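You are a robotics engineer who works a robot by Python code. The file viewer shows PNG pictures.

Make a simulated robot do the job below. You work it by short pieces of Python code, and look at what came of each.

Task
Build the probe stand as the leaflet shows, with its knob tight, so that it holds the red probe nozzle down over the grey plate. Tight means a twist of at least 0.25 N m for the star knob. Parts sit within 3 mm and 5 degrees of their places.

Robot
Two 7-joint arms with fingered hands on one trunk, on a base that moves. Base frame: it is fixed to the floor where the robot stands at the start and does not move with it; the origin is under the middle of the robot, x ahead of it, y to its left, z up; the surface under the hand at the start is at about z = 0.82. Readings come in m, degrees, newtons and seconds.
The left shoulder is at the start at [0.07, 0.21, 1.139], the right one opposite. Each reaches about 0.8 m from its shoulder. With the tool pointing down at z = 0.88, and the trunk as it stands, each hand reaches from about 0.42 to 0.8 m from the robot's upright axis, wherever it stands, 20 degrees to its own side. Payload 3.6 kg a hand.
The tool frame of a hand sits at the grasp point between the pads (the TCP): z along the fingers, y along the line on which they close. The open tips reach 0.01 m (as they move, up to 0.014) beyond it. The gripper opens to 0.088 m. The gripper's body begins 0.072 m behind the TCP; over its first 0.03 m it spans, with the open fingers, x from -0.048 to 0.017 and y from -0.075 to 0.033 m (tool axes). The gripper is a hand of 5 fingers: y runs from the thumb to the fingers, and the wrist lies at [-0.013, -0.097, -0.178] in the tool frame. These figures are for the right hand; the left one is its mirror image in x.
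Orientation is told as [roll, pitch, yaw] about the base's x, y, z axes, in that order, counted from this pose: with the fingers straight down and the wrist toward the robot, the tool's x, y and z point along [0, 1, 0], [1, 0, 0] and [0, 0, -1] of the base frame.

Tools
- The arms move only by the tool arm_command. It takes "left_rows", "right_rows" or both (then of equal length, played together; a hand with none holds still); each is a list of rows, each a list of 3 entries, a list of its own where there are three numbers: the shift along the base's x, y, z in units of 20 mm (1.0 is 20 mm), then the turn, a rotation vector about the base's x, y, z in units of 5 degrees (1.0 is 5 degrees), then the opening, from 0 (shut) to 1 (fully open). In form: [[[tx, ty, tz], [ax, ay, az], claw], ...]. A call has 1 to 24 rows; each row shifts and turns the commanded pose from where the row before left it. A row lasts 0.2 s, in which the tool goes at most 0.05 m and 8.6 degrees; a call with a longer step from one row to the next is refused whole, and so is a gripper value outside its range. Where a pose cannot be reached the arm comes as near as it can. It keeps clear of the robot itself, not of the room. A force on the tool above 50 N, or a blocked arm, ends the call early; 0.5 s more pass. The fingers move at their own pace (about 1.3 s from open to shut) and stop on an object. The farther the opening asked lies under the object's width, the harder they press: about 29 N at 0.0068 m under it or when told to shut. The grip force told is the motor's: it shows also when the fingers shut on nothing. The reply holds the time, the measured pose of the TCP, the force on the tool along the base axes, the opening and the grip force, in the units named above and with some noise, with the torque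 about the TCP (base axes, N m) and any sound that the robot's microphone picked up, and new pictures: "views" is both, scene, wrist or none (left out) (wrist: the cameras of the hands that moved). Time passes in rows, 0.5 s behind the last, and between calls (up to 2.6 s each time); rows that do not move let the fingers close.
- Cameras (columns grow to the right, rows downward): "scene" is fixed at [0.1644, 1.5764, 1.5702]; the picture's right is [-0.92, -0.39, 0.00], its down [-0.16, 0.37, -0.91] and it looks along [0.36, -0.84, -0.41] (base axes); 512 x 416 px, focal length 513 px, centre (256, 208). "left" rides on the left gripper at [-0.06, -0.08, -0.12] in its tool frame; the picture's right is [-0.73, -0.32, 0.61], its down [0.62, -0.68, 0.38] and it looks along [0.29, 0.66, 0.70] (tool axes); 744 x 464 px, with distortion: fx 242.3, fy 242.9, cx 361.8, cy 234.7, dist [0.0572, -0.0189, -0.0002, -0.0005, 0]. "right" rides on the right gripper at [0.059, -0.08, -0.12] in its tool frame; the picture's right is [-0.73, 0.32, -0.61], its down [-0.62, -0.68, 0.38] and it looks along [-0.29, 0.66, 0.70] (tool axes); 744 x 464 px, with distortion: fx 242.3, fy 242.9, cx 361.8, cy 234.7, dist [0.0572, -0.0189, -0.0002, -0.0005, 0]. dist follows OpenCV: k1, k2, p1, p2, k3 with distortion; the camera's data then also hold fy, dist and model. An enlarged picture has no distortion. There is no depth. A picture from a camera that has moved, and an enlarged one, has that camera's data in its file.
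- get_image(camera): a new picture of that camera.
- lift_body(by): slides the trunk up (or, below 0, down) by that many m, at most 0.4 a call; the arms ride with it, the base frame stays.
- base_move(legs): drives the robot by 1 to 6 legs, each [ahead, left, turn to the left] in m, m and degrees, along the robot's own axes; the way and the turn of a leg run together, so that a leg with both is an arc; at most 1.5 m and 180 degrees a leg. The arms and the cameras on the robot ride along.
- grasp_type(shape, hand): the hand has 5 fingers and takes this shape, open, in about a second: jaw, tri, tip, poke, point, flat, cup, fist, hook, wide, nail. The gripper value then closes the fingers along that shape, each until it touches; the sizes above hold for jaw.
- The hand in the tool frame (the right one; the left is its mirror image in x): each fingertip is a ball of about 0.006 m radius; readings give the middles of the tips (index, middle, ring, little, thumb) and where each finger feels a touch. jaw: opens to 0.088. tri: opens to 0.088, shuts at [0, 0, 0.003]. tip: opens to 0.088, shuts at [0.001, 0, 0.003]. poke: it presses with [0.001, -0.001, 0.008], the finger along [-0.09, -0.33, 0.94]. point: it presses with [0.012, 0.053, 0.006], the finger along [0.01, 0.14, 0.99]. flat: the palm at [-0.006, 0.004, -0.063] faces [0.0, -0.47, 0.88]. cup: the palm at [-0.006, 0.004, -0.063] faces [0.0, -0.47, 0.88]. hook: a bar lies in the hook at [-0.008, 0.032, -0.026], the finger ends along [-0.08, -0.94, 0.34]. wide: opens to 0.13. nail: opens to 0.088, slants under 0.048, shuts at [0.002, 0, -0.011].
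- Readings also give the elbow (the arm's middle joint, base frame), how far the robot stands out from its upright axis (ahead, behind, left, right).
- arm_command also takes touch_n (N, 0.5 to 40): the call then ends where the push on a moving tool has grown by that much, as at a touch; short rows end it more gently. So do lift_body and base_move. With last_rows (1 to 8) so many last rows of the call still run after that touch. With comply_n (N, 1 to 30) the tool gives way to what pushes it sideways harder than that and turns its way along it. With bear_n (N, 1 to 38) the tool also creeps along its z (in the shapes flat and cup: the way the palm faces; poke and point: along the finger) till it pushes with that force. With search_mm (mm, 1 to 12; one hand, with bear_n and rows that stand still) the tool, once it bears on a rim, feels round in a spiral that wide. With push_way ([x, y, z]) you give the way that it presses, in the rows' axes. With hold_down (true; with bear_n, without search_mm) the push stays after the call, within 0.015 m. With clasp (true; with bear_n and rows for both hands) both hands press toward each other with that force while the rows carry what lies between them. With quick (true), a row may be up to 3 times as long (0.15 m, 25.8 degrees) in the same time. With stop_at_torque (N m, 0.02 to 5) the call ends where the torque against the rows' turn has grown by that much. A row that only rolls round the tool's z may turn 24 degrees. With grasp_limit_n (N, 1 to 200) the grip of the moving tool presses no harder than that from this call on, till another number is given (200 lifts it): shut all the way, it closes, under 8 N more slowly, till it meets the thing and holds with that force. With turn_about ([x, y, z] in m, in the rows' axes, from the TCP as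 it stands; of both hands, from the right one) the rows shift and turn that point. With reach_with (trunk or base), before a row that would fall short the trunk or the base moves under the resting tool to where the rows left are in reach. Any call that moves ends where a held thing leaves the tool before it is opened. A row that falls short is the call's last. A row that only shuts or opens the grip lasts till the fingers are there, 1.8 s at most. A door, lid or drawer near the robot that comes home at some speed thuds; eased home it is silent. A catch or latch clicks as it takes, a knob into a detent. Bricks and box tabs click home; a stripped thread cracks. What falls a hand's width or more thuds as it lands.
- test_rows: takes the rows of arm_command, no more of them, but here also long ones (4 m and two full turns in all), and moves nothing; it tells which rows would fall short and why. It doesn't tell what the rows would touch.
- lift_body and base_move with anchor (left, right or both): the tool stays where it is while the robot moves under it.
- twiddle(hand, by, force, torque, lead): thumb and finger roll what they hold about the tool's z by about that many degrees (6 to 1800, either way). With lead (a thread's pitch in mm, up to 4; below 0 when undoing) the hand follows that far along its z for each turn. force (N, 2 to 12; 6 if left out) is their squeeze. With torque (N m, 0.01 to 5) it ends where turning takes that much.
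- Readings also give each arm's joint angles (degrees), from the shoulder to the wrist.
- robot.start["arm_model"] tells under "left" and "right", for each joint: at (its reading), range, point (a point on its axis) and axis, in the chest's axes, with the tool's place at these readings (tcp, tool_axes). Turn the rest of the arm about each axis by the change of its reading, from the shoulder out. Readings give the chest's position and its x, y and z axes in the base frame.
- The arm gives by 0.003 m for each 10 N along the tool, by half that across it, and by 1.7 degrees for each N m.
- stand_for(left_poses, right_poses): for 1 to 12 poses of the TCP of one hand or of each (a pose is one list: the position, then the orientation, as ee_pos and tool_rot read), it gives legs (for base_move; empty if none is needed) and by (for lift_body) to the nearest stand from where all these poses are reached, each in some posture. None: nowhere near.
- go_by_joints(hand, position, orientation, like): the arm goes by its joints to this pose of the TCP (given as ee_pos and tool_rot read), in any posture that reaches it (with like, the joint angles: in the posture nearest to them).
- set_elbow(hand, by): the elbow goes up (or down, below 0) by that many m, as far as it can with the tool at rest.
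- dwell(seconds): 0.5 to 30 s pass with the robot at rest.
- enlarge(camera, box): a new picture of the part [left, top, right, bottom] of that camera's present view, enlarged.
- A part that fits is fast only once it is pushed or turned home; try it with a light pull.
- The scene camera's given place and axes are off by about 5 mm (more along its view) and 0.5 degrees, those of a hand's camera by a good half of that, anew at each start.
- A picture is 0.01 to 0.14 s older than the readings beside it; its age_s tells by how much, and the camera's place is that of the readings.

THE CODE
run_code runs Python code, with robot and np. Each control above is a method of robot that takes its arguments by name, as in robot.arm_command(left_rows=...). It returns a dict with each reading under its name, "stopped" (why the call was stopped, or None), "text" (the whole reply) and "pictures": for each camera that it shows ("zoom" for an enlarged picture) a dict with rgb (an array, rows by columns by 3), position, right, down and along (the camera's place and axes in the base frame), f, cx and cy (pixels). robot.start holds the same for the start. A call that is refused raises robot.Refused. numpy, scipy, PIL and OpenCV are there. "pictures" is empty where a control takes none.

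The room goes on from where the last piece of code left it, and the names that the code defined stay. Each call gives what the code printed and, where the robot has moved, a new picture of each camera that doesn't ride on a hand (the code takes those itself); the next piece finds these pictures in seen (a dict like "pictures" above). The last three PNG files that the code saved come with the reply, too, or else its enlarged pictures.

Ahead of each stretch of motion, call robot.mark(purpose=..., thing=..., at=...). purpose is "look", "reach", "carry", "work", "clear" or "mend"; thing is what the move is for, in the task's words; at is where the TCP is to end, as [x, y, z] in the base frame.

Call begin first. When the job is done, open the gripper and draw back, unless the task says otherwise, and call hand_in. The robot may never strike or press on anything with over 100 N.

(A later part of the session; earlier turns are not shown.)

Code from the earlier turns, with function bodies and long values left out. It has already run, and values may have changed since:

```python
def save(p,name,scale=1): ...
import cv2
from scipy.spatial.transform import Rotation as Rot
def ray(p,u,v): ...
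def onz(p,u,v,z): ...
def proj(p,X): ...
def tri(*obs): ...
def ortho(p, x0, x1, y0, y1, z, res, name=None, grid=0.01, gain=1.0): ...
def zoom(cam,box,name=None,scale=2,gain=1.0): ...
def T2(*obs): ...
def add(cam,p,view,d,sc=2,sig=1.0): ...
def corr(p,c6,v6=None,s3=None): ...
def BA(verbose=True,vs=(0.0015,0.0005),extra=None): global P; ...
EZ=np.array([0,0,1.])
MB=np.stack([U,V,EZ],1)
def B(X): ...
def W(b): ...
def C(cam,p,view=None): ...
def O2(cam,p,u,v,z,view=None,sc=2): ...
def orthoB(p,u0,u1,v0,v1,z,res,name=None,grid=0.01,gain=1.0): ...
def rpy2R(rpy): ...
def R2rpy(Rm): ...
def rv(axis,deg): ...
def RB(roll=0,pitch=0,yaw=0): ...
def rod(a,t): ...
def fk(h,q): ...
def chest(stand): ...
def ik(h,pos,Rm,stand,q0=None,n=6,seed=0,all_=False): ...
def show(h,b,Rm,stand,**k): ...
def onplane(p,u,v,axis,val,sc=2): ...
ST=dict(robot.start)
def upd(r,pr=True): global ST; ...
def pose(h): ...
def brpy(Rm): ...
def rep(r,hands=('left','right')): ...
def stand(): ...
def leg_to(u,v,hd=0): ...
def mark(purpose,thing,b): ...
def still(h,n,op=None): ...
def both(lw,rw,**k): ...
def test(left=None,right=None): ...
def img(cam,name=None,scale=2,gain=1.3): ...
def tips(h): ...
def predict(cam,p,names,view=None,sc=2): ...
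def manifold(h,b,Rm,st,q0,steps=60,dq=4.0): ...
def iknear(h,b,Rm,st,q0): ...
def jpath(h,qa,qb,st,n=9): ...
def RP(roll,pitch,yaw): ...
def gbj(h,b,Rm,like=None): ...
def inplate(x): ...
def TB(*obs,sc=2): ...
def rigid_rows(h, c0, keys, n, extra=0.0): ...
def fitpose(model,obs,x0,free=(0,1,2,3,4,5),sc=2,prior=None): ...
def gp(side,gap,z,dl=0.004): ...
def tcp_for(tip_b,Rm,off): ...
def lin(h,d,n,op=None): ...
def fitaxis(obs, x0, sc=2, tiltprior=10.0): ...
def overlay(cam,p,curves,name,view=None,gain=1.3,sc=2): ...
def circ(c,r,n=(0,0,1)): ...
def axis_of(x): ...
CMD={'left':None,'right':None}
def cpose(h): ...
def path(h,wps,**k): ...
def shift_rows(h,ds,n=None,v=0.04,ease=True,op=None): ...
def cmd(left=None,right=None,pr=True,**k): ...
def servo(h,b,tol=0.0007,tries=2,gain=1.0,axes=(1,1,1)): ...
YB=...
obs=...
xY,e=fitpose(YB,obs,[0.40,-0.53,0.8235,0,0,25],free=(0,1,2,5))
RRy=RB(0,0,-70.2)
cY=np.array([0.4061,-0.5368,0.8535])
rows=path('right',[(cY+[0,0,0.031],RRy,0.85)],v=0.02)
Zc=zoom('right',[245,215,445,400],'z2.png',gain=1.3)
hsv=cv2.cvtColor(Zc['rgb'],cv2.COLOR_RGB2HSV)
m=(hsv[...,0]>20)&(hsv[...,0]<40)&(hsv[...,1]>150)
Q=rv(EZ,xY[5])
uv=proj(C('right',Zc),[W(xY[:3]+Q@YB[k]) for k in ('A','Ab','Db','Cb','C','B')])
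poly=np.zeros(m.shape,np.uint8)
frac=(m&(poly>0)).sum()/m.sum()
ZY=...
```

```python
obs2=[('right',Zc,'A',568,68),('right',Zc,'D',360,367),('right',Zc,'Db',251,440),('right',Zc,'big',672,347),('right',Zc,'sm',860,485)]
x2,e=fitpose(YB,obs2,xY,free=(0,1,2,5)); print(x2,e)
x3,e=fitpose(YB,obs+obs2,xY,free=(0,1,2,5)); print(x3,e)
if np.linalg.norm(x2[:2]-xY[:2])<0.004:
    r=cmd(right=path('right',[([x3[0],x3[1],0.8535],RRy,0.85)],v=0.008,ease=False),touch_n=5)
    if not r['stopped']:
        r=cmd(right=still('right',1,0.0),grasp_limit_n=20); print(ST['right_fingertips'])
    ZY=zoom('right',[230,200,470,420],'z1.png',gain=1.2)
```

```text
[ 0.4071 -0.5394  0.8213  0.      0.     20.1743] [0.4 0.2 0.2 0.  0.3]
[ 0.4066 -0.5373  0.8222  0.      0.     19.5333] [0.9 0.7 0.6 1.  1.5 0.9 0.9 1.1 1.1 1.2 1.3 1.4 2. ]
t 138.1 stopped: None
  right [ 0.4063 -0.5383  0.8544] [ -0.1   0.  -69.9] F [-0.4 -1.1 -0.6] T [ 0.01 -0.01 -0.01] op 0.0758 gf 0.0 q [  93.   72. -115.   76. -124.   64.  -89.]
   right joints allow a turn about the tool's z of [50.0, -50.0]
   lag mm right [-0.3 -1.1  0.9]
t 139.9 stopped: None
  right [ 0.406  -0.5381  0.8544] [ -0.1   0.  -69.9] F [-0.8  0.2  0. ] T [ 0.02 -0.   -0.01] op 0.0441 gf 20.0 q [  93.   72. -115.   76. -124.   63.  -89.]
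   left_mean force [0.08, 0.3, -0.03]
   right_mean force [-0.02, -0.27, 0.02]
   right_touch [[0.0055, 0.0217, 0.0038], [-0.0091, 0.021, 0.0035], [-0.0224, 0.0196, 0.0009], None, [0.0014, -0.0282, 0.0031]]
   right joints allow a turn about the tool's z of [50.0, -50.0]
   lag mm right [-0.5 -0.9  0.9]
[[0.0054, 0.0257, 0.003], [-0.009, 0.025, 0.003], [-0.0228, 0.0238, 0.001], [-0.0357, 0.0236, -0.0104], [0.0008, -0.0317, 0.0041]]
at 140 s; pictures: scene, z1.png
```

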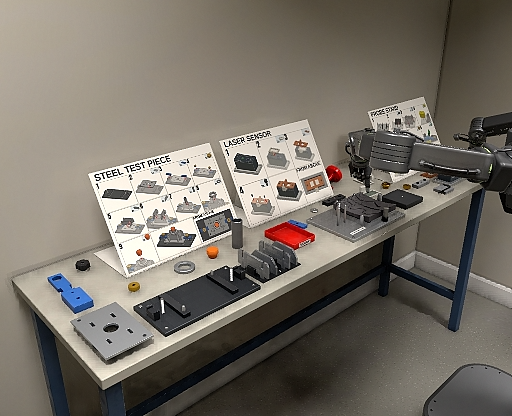

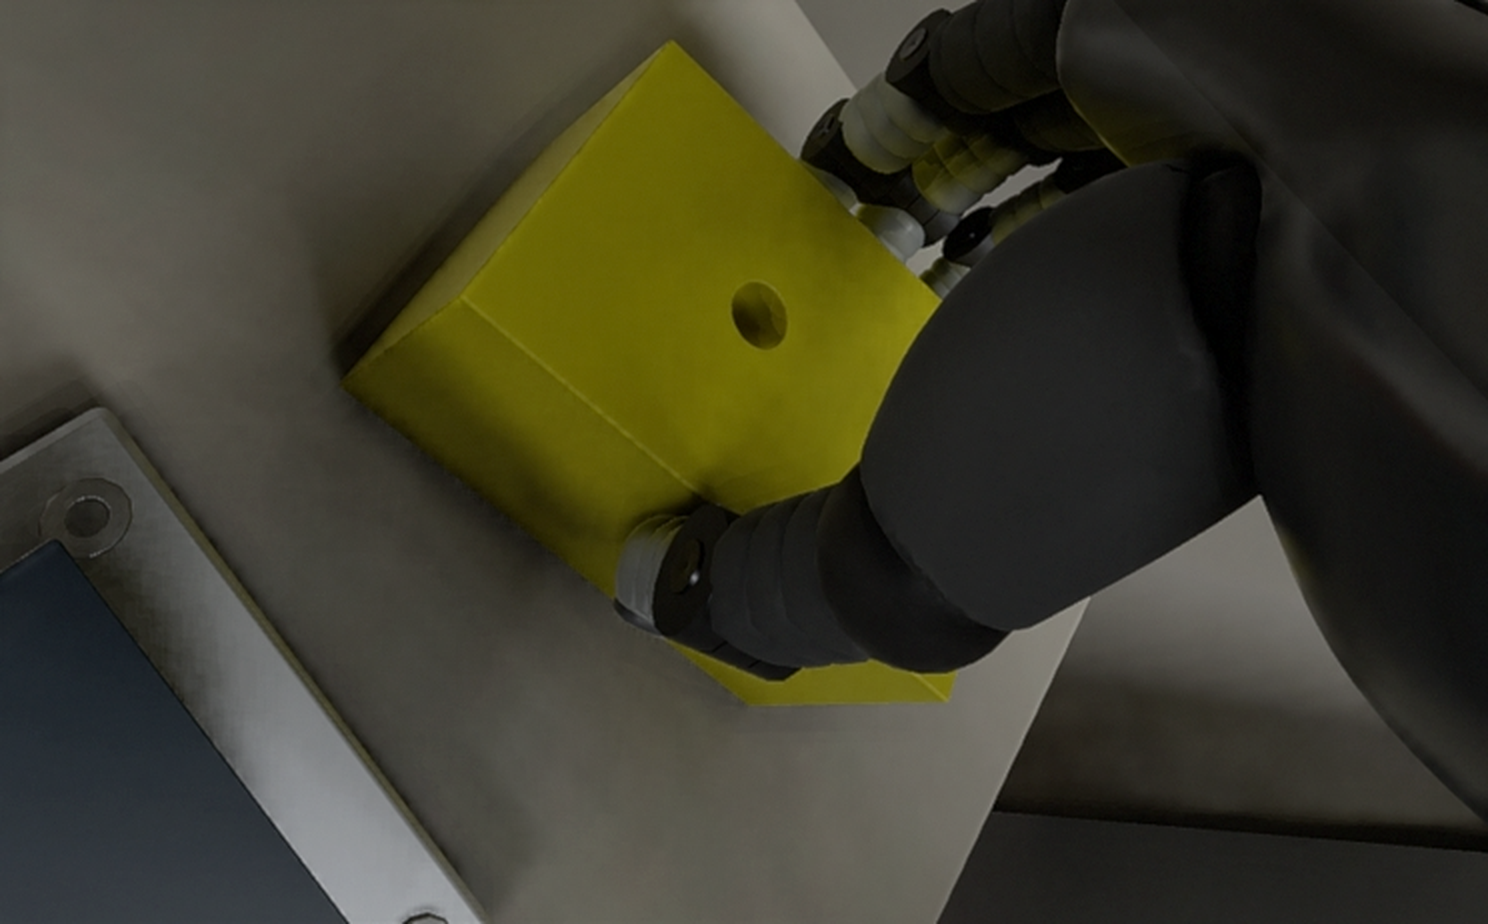

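```python
mark('carry','yellow block',[0.4362,0.285,0.866])
rows=path('right',[([0.406,-0.538,0.93],None,None),([0.41,-0.46,0.975],RB(0,0,-55),None),([0.425,-0.06,0.975],RB(0,0,3),None)],v=0.04); test(right=rows)
r=cmd(right=rows)
print(ST['right_fingertips'])
ZY=zoom('right',[260,200,470,400],'z1.png',gain=1.2)
L7=img('left','l.png')
```

```text
test: every row is in reach
right fingertips at the last pose, as now bent (base frame): [[0.388, -0.235, 0.972], [0.382, -0.247, 0.972], [0.376, -0.26, 0.974], [0.371, -0.272, 0.985], [0.333, -0.217, 0.972]]
t 144.8 stopped: None
  right [ 0.4269 -0.0613  0.9782] [-0.1  0.   3.1] F [-0.6  0.3 -1.6] T [ 0.01  0.01 -0.02] op 0.0375 gf 19.7 q [ 105.   42. -105.  113. -118.   69. -104.]
   right_touch [[0.005, 0.0218, 0.003], [-0.0094, 0.0213, 0.0042], [-0.0223, 0.0204, -0.0004], [-0.035, 0.0179, -0.0083], [0.0011, -0.0281, 0.0024]]
   right joints allow a turn about the tool's z of [90.0, -40.0]
   lag mm right [ 1.9 -1.3  3.2]
[[0.0039, 0.0244, 0.0032], [-0.0096, 0.024, 0.004], [-0.0228, 0.0226, 0.0001], [-0.0361, 0.0221, -0.0105], [0.0008, -0.0317, 0.0041]]
at 145 s; pictures: scene, z1.png, l.png
```

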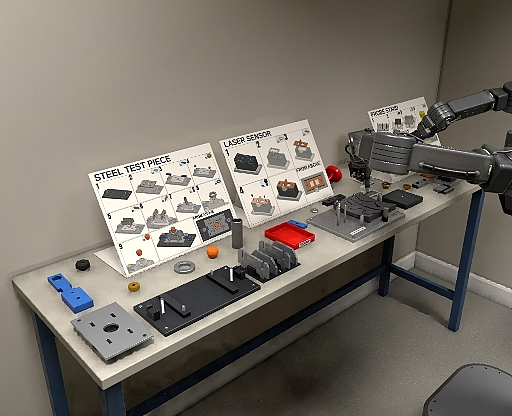

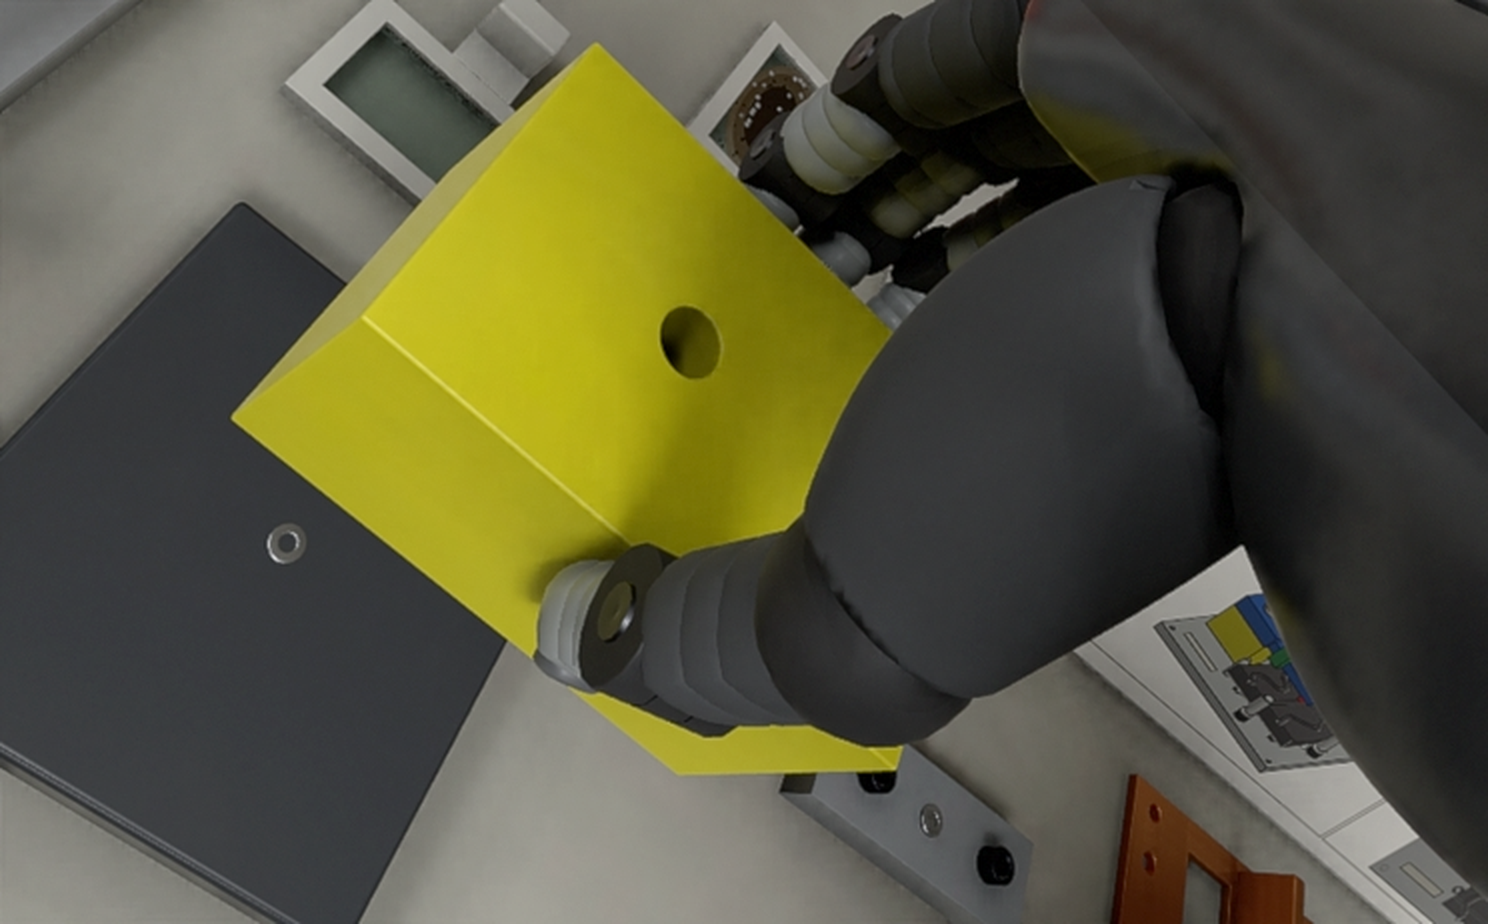

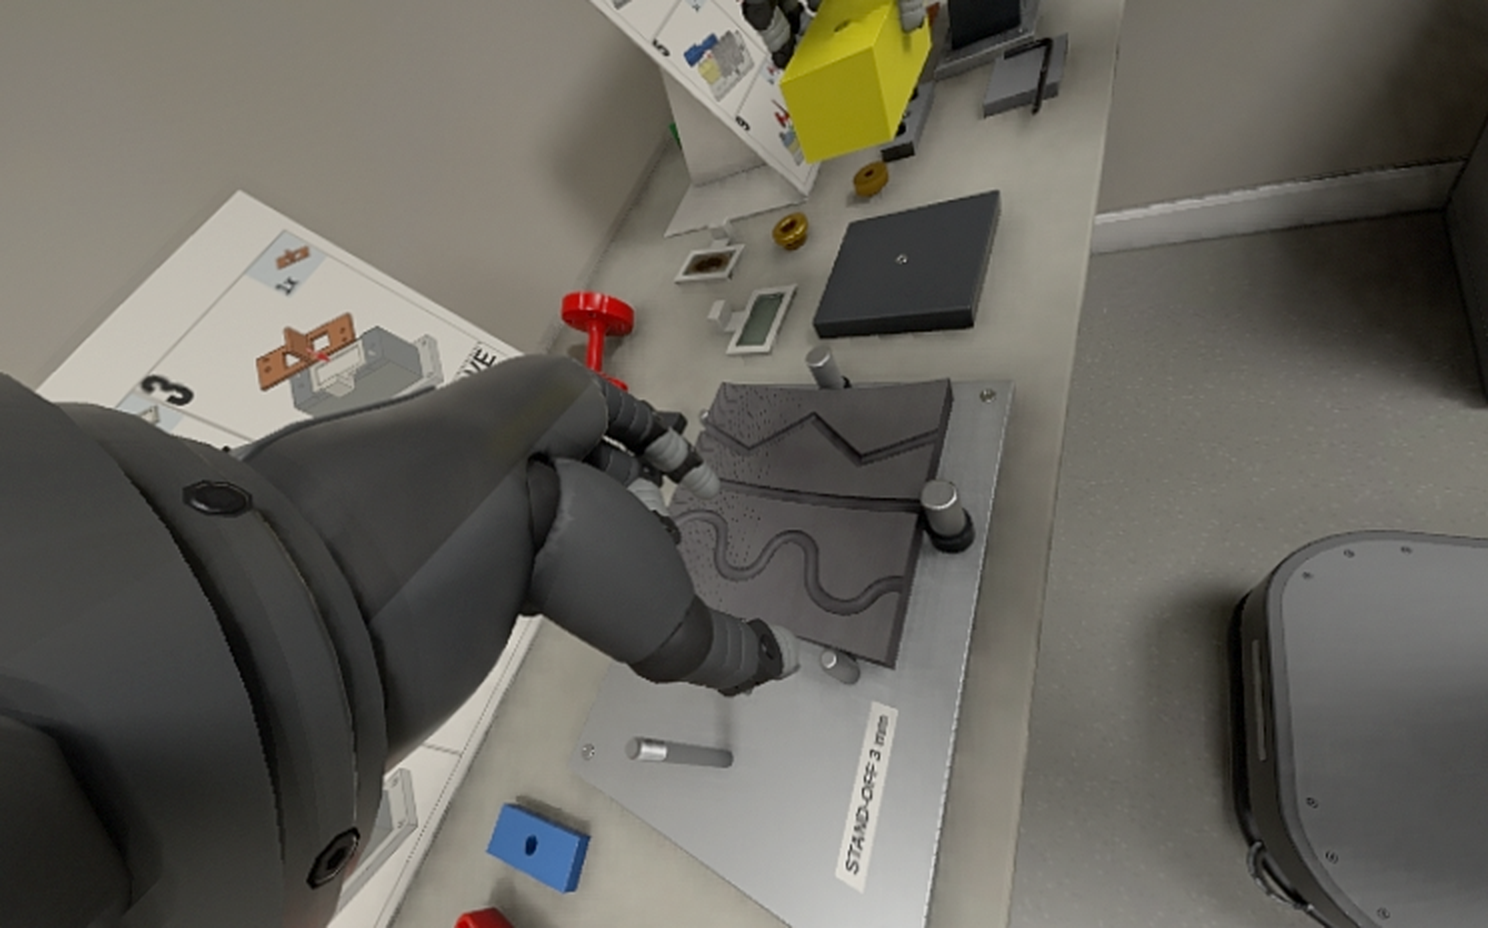

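```python
def drive(u,v,hd=0,**k):
    r=upd(robot.base_move(legs=[leg_to(u,v,hd)],**k)); CMD['left']=CMD['right']=None; print(np.round(stand(),3)); return r
r=drive(-0.11,0.335)
ZY=zoom('right',[190,130,470,400],'z1.png',gain=1.2)
ZL=zoom('left',[330,0,600,260],'z2.png',gain=1.3)
ZS=zoom('scene',[310,160,400,240],'z3.png',gain=1.2)
```

```text
t 147.4 stopped: None
  left [0.3998 0.5045 0.9645] [-10.1  -0.2 -45.8] F [-0.3 -0.6 -0.6] T [ 0.02 -0.01  0.03] op 0.0528 gf 0.1 q [ 111.   56. -117.  106.  111.  -40.   -3.]
  right [0.4306 0.2214 0.9774] [-0.4  0.1  2.1] F [-0.4 -0.4 -0.4] T [-0.02  0.04 -0.01] op 0.0371 gf 20.0 q [ 105.   42. -105.  113. -118.   69. -104.]
   right_touch [[0.0037, 0.0221, 0.0041], [-0.0092, 0.0208, 0.0037], [-0.0226, 0.0209, -0.0008], [-0.0362, 0.0188, -0.0091], [-0.0002, -0.0293, 0.0029]]
[-0.113  0.338  0.35   1.14 ]
at 147 s; pictures: scene, z1.png, z2.png, z3.png
```

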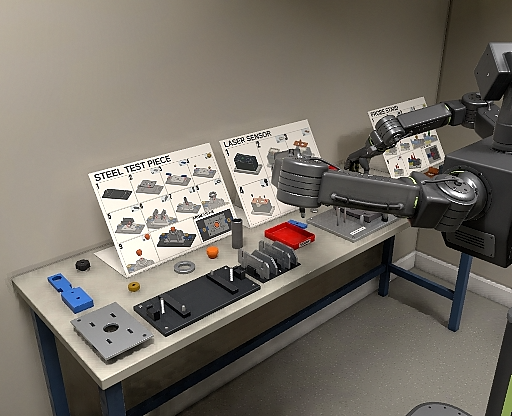

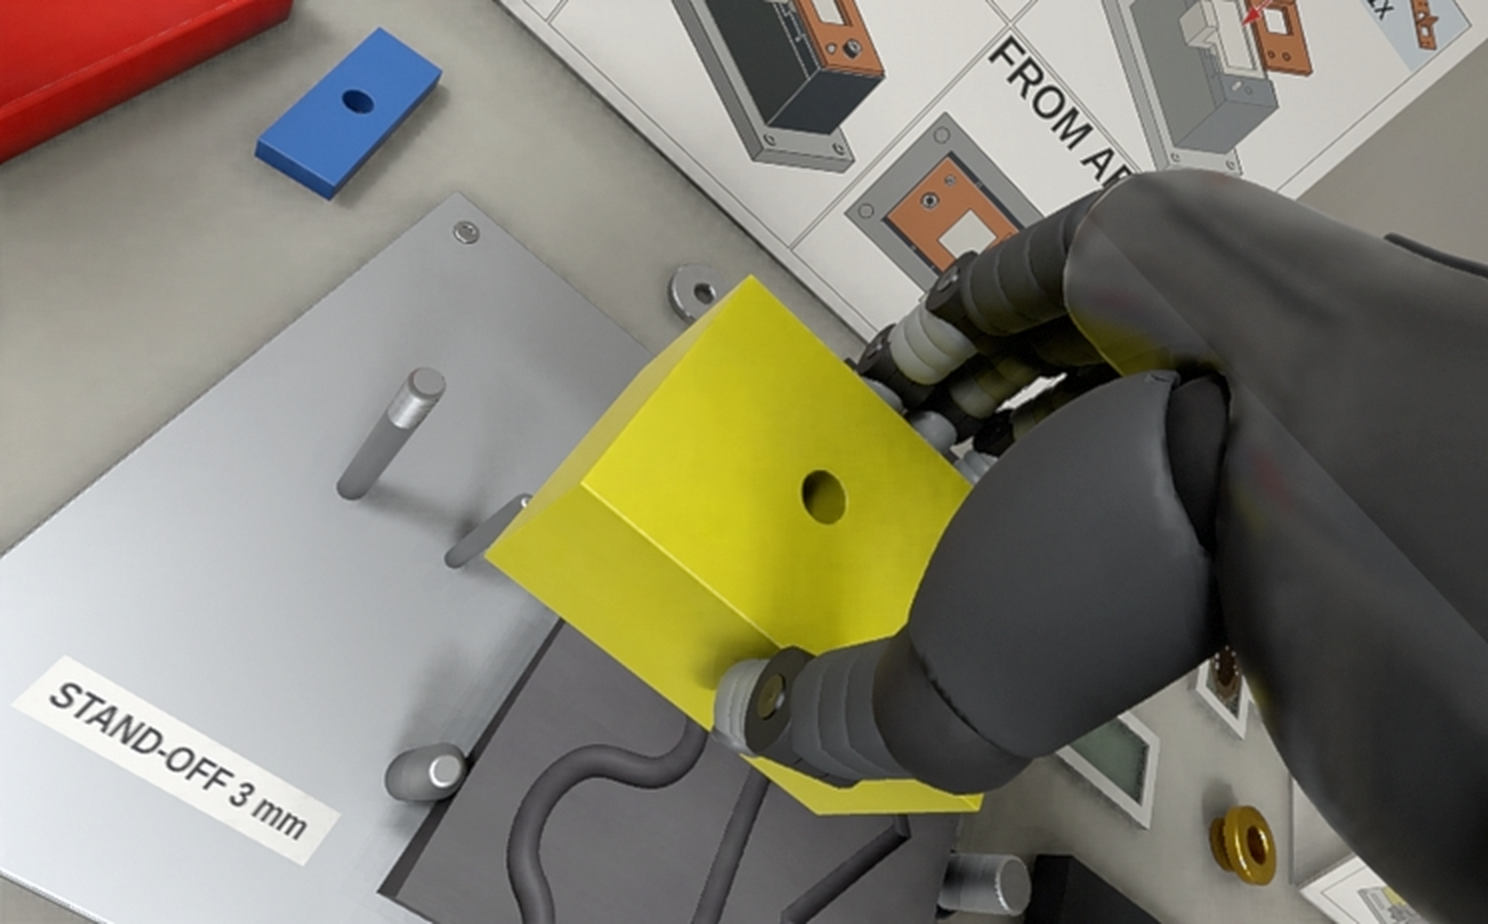

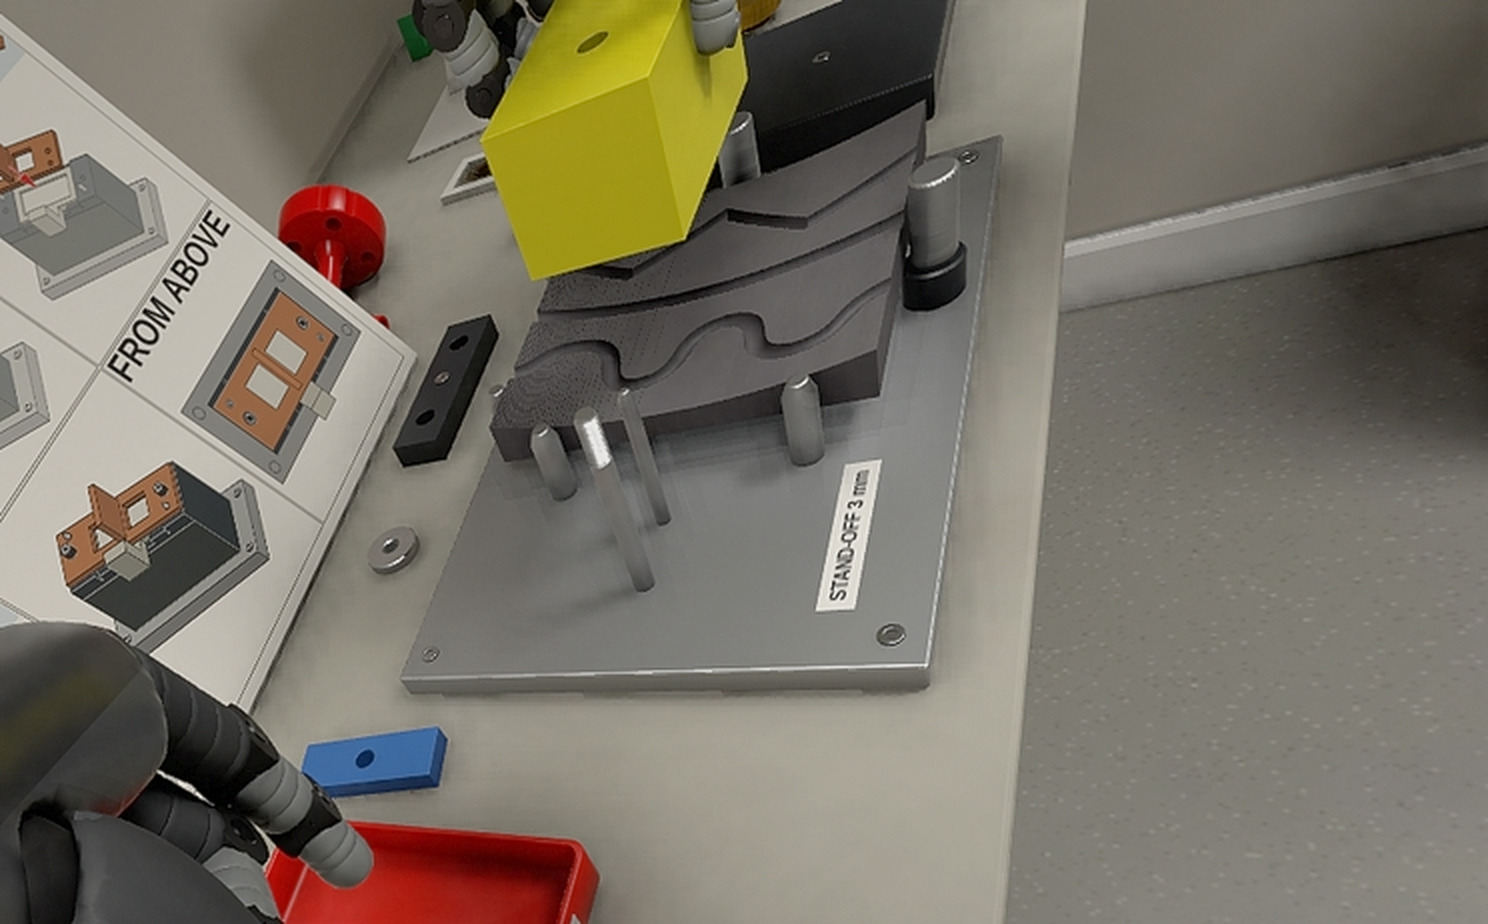

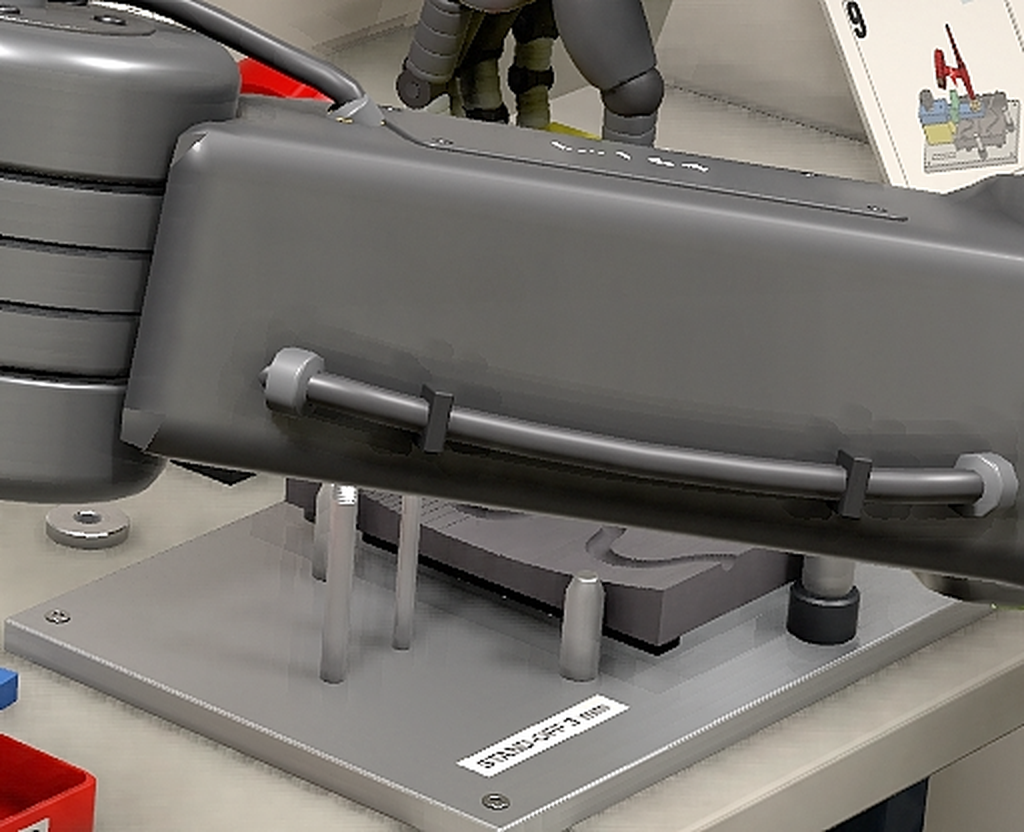

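```python
obs=[('right',ZY,'A',752,275),('right',ZY,'D',582,484),('right',ZY,'Db',485,553),('right',ZY,'Cb',818,814),('right',ZY,'C',979,810),('right',ZY,'big',824,496),
('left',ZL,'A',481,140),('left',ZL,'D',650,77),('left',ZL,'Ab',531,280),('left',ZL,'Db',684,240),('left',ZL,'Cb',748,78),('left',ZL,'big',593,41)]
x,e=fitpose(YB,obs,[0.43,0.22,0.945,0,0,90]); print(np.round(x,4),e)
print(TB(('right',ZY,427,381),('left',ZL,584,411)),TB(('right',ZY,524,500),('left',ZL,624,391)))
print(B(pose('right')[0]),brpy(pose('right')[1]), B(cpose('right')[0]))
Rm=Rot.from_euler('xyz',x[3:],degrees=True).as_matrix()
cv=[]
for a,b in ['AB','BC','CD','DA']:
    for s in('','b'):
        cv.append((np.linspace(x[:3]+Rm@np.array(YB[a+s]),x[:3]+Rm@np.array(YB[b+s]),10),(255,0,0)))
    cv.append((np.linspace(x[:3]+Rm@np.array(YB[a]),x[:3]+Rm@np.array(YB[a+'b']),10),(255,0,0)))
for k,r in(('big',.0045),('sm',.0035)): cv.append((circ(x[:3]+Rm@np.array(YB[k]),r),(0,0,255)))
cv.append((circ([0.4362,0.2926,0.915],.004),(0,255,0)));cv.append((circ([0.4364,0.2575,0.8966],.003),(0,255,0)))
overlay('right',ZY,cv,'a.png'); overlay('left',ZL,cv,'b.png')
```

```text
[ 0.4271  0.2235  0.9473 -0.5938  0.3894 87.3825] [1.2 0.6 0.4 0.7 0.2 0.9 0.2 0.5 0.3 0.7 0.7 0.9]
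(array([0.4362, 0.2927, 0.9181]), [0.8, 0.8]) (array([0.436 , 0.2599, 0.899 ]), [0.7, 0.7])
[0.4306 0.2214 0.9774] [-0.4   0.1   2.05] [0.4306 0.2214 0.9774]
at 147 s; pictures: a.png, b.png
```

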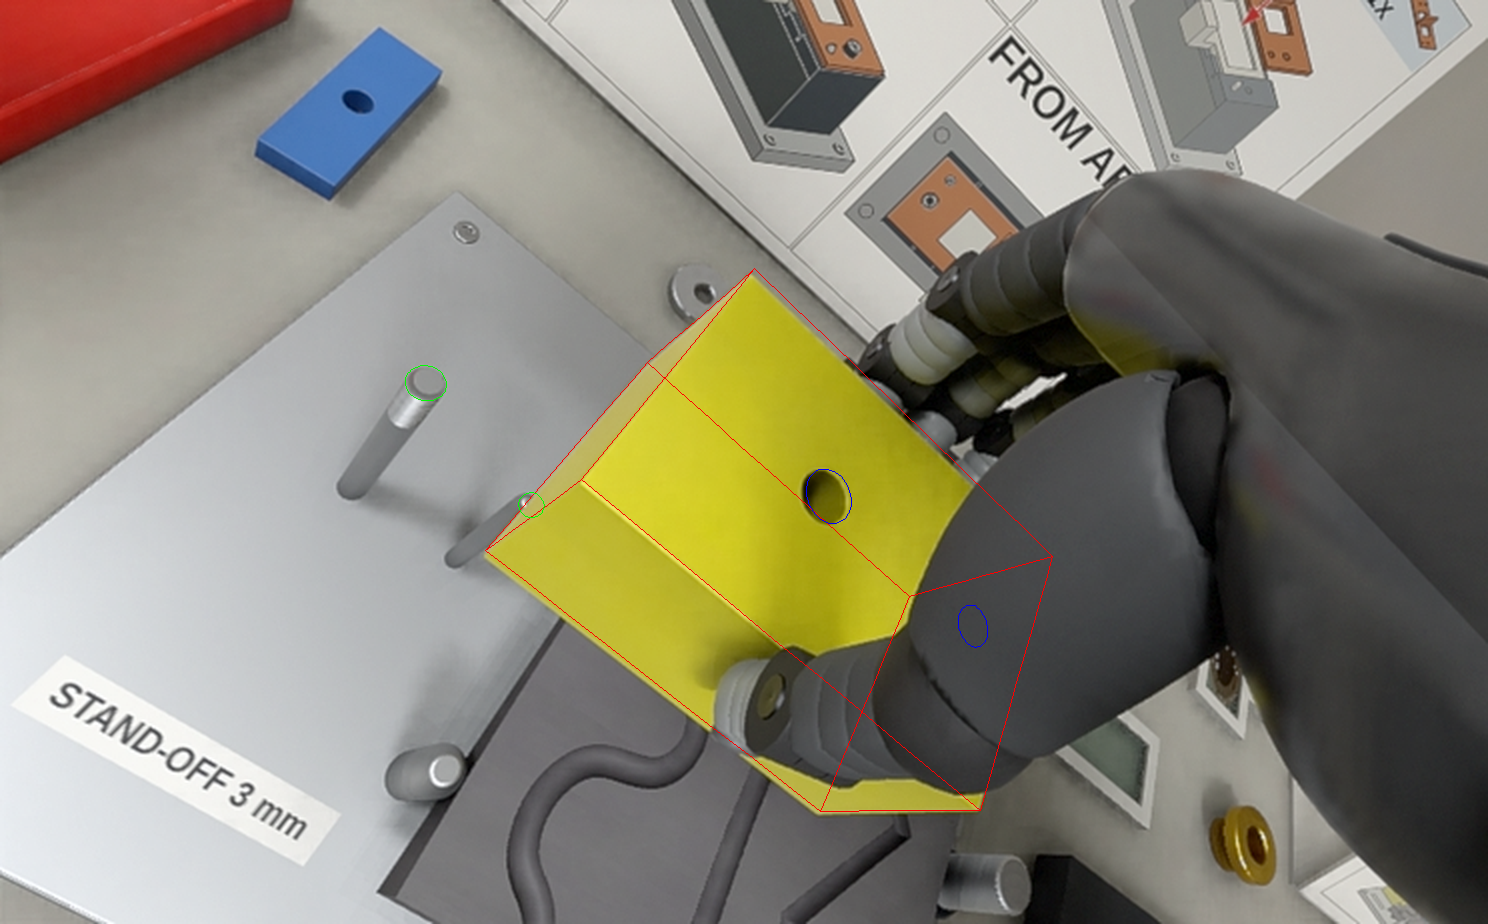

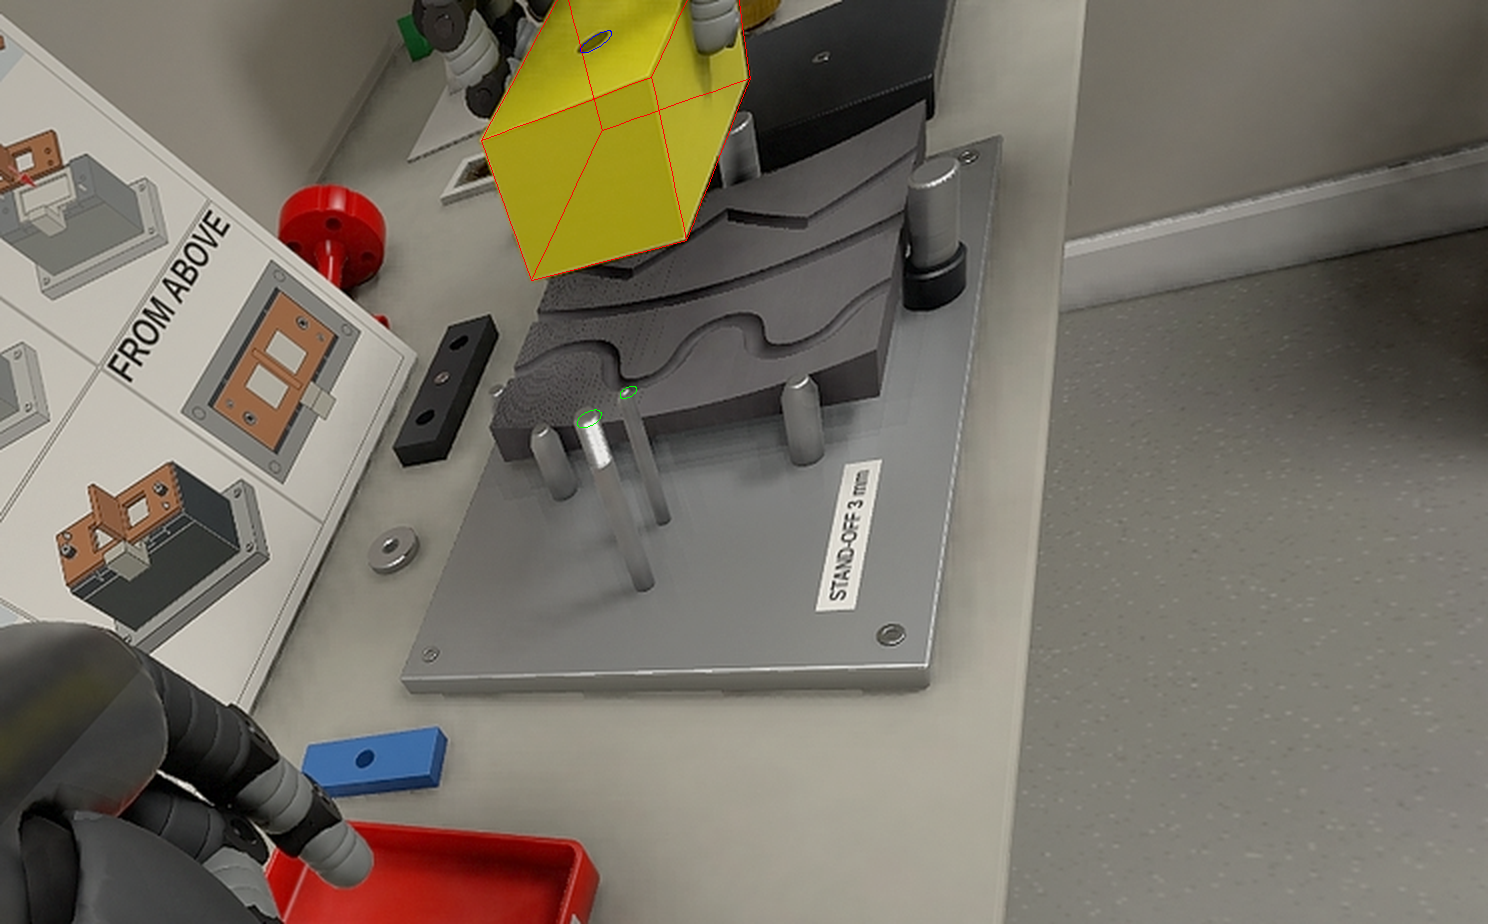

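```python
def inhand(h,x):
    p,Rt=pose(h); Ro=MB@Rot.from_euler('xyz',x[3:],degrees=True).as_matrix(); return Rt.T@(W(x[:3])-p),Rt.T@Ro
def tcp_obj(ih,pos,rpy):
    Ro=MB@Rot.from_euler('xyz',rpy,degrees=True).as_matrix(); Rt=Ro@ih[1].T; return B(W(pos)-Rt@ih[0]),Rt
print(np.round(MB@np.array([1,0,0]),3),np.round(W([1,0,0]),3))
IH=inhand('right',x); print(np.round(IH[0],4))
b,Rt=tcp_obj(IH,[0.4362,0.2852,0.9225],[0,0,90.2]); print(np.round(b,4),brpy(Rt))
rows=path('right',[(b+np.array([0,-0.012,0.018]),Rt,None),(b,Rt,None)],v=0.018)
print(len(rows)); print(test(right=rows))
mark('carry','yellow block',b-np.array([0,0,0.088]))
cmd(right=rows+still('right',1))
ZY=img('right'); ZL=img('left')
def ybcurves(x):
    Rm=Rot.from_euler('xyz',x[3:],degrees=True).as_matrix(); cv=[]
    for a,b in ['AB','BC','CD','DA']:
        for s in('','b'):
            cv.append((np.linspace(x[:3]+Rm@np.array(YB[a+s]),x[:3]+Rm@np.array(YB[b+s]),10),(255,0,0)))
        cv.append((np.linspace(x[:3]+Rm@np.array(YB[a]),x[:3]+Rm@np.array(YB[a+'b']),10),(255,0,0)))
    for k,r in(('big',.0045),('sm',.0035)):
        cv.append((circ(x[:3]+Rm@np.array(YB[k]),r),(0,0,255))); cv.append((circ(x[:3]+Rm@(np.array(YB[k])*[1,1,0]),r),(0,0,255)))
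    return cv
def objnow(h,ih):
    p,Rt=pose(h); return np.r_[B(p+Rt@ih[0]),Rot.from_matrix(MB.T@Rt@ih[1]).as_euler('xyz',degrees=True)]
xn=objnow('right',IH); print(np.round(xn,4))
cv=ybcurves(xn)+[(circ([0.4362,0.2926,z],.004),(0,255,0)) for z in(.835,.915)]+[(circ([0.4364,0.2575,z],.003),(0,255,0)) for z in (.835,.8966)]
overlay('right',ZY,cv,'a.png'); overlay('left',ZL,cv,'b.png')
```

```text
[ 0.912 -0.411  0.   ] [ 0.912 -0.411  0.   ]
[ 0.0024 -0.0034  0.03  ]
[0.4401 0.2831 0.9525] [0.0364 0.6602 4.8684]
6
test: every row is in reach
right fingertips at the last pose, as now bent (base frame): [[0.542, 0.073, 0.949], [0.537, 0.061, 0.949], [0.533, 0.048, 0.952], [0.526, 0.036, 0.962], [0.487, 0.088, 0.95]]
{'stopped': None, 'text': 'every row is in reach\nright fingertips at the last pose, as now bent (base frame): [[0.542, 0.073, 0.949], [0.537, 0.061, 0.949], [0.533, 0.048, 0.952], [0.526, 0.036, 0.962], [0.487, 0.088, 0.95]]', 'every row is in reach': '', 'right fingertips at the last pose, as now bent (base frame)': [[0.542, 0.073, 0.949], [0.537, 0.061, 0.949], [0.533, 0.048, 0.952], [0.526, 0.036, 0.962], [0.487, 0.088, 0.95]], 'pictures': {}}
t 149.0 stopped: None
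  right [0.4393 0.2829 0.9526] [0.1 0.4 4.8] F [-0.1  0.6 -1.2] T [-0.01 -0.    0.01] op 0.0371 gf 20.5 q [ 101.   32. -104.  107. -120.   68. -101.]
   right_touch [[0.0045, 0.0223, 0.0025], [-0.0093, 0.0203, 0.0032], [-0.0236, 0.0199, 0.0001], [-0.037, 0.0188, -0.0088], [0.0007, -0.0289, 0.0023]]
   right joints allow a turn about the tool's z of [80.0, -40.0]
   lag mm right [-0.8 -0.2  0.1]
[ 0.4355  0.2851  0.9226 -0.2542 -0.0846 90.0812]
at 149 s; pictures: scene, a.png, b.png
```

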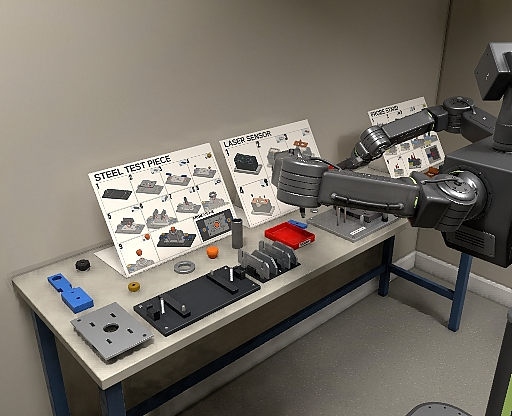

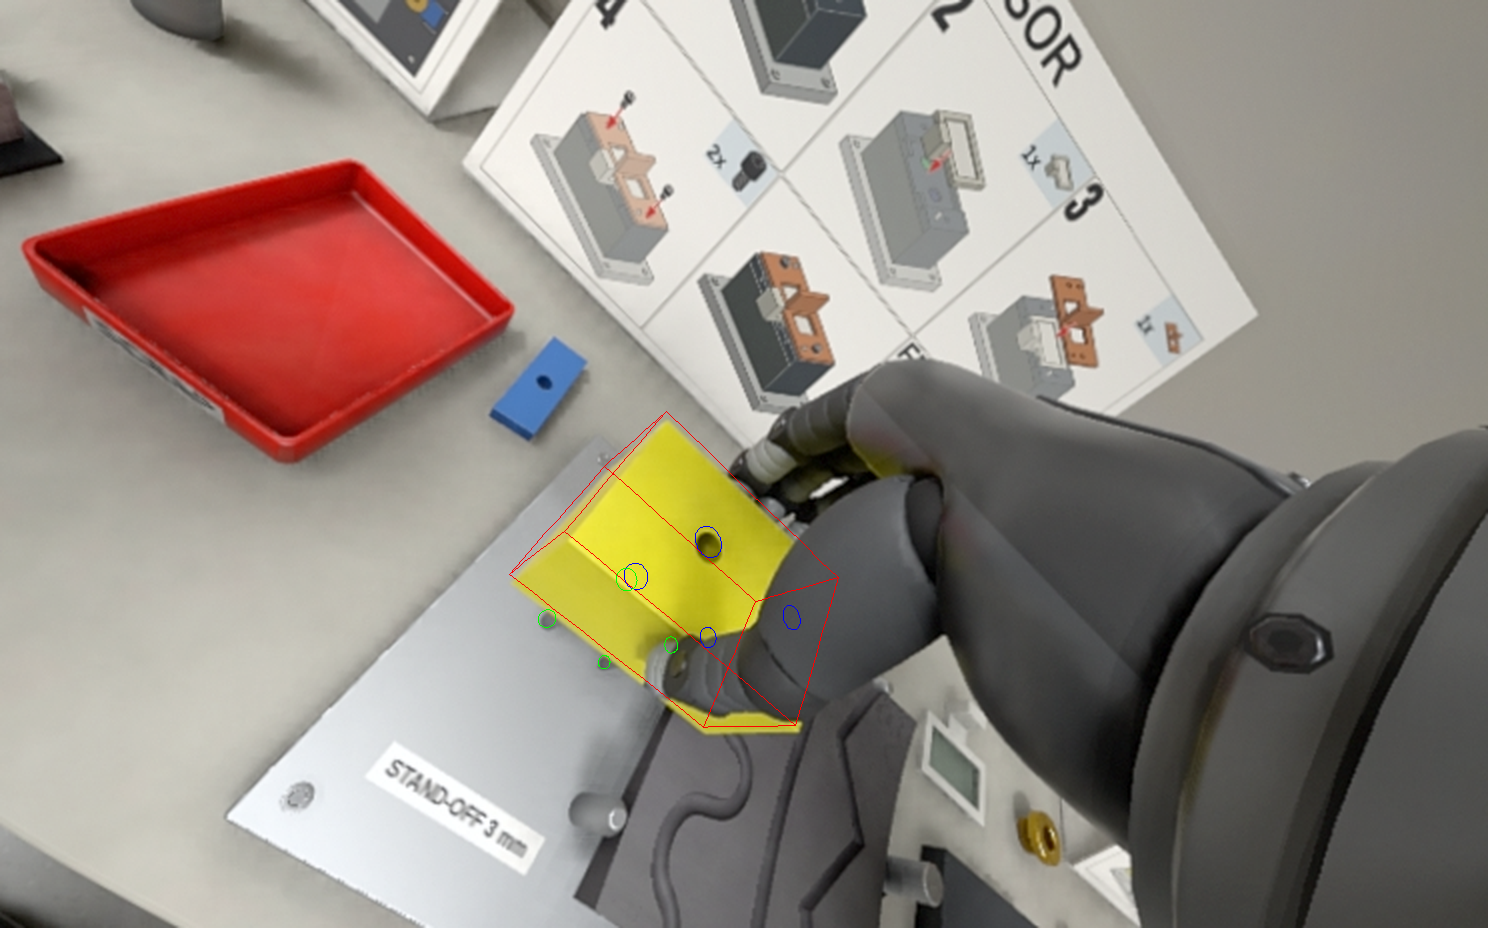

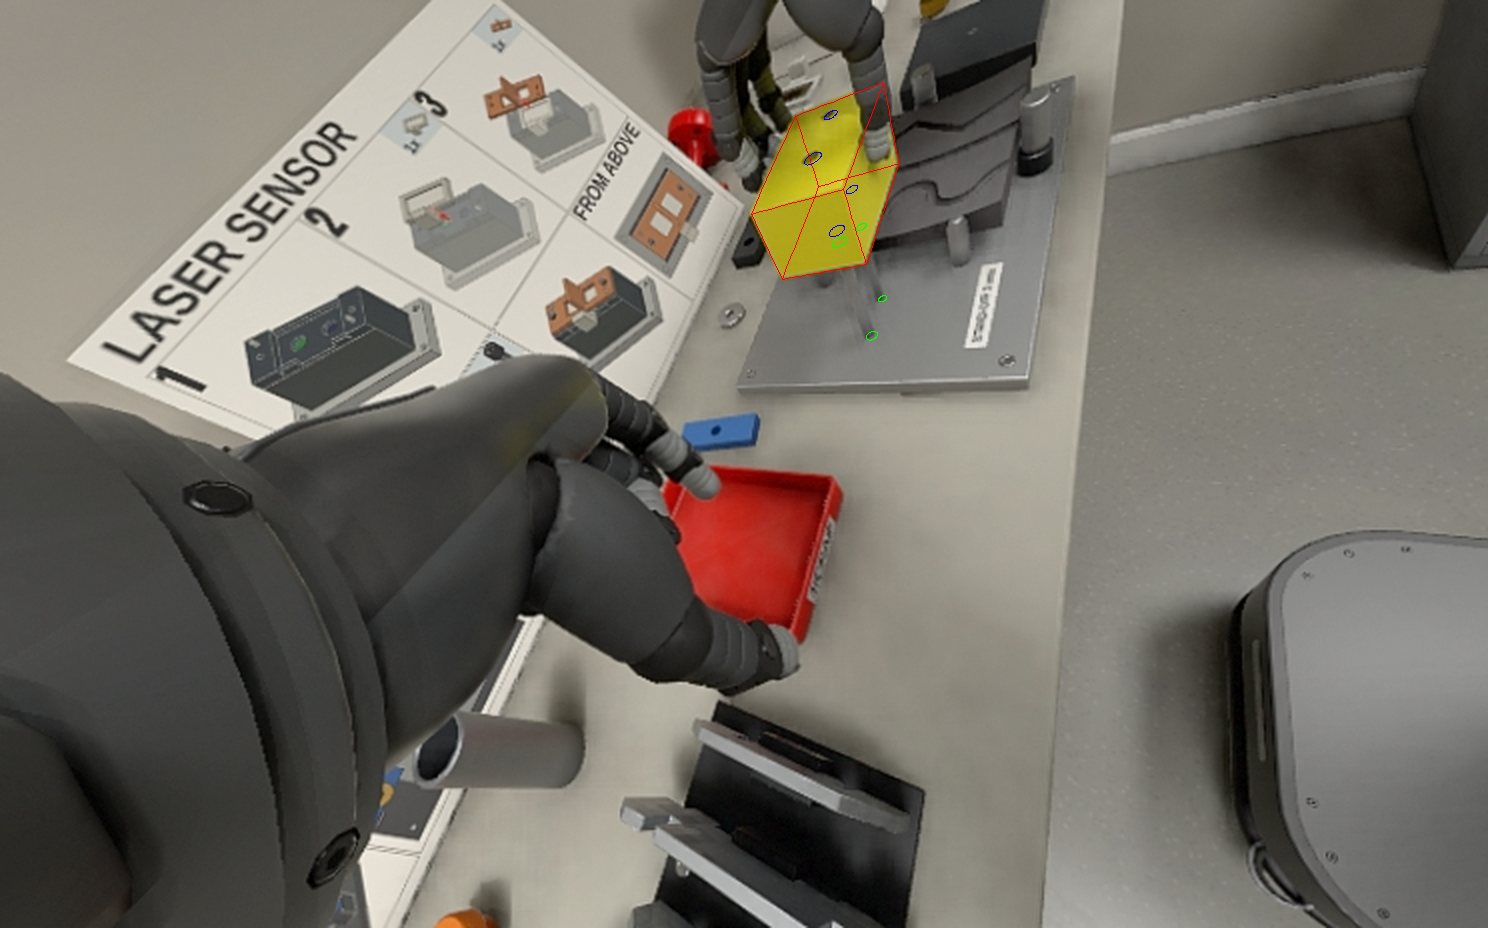

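```python
ZY=zoom('right',[225,190,455,400]); ZL=zoom('left',[340,30,520,200])
overlay('right',ZY,[],'a.png'); overlay('left',ZL,[],'b.png')
overlay('left',ZL,cv,'c.png')
```

```text
at 149 s; pictures: a.png, b.png, c.png
```

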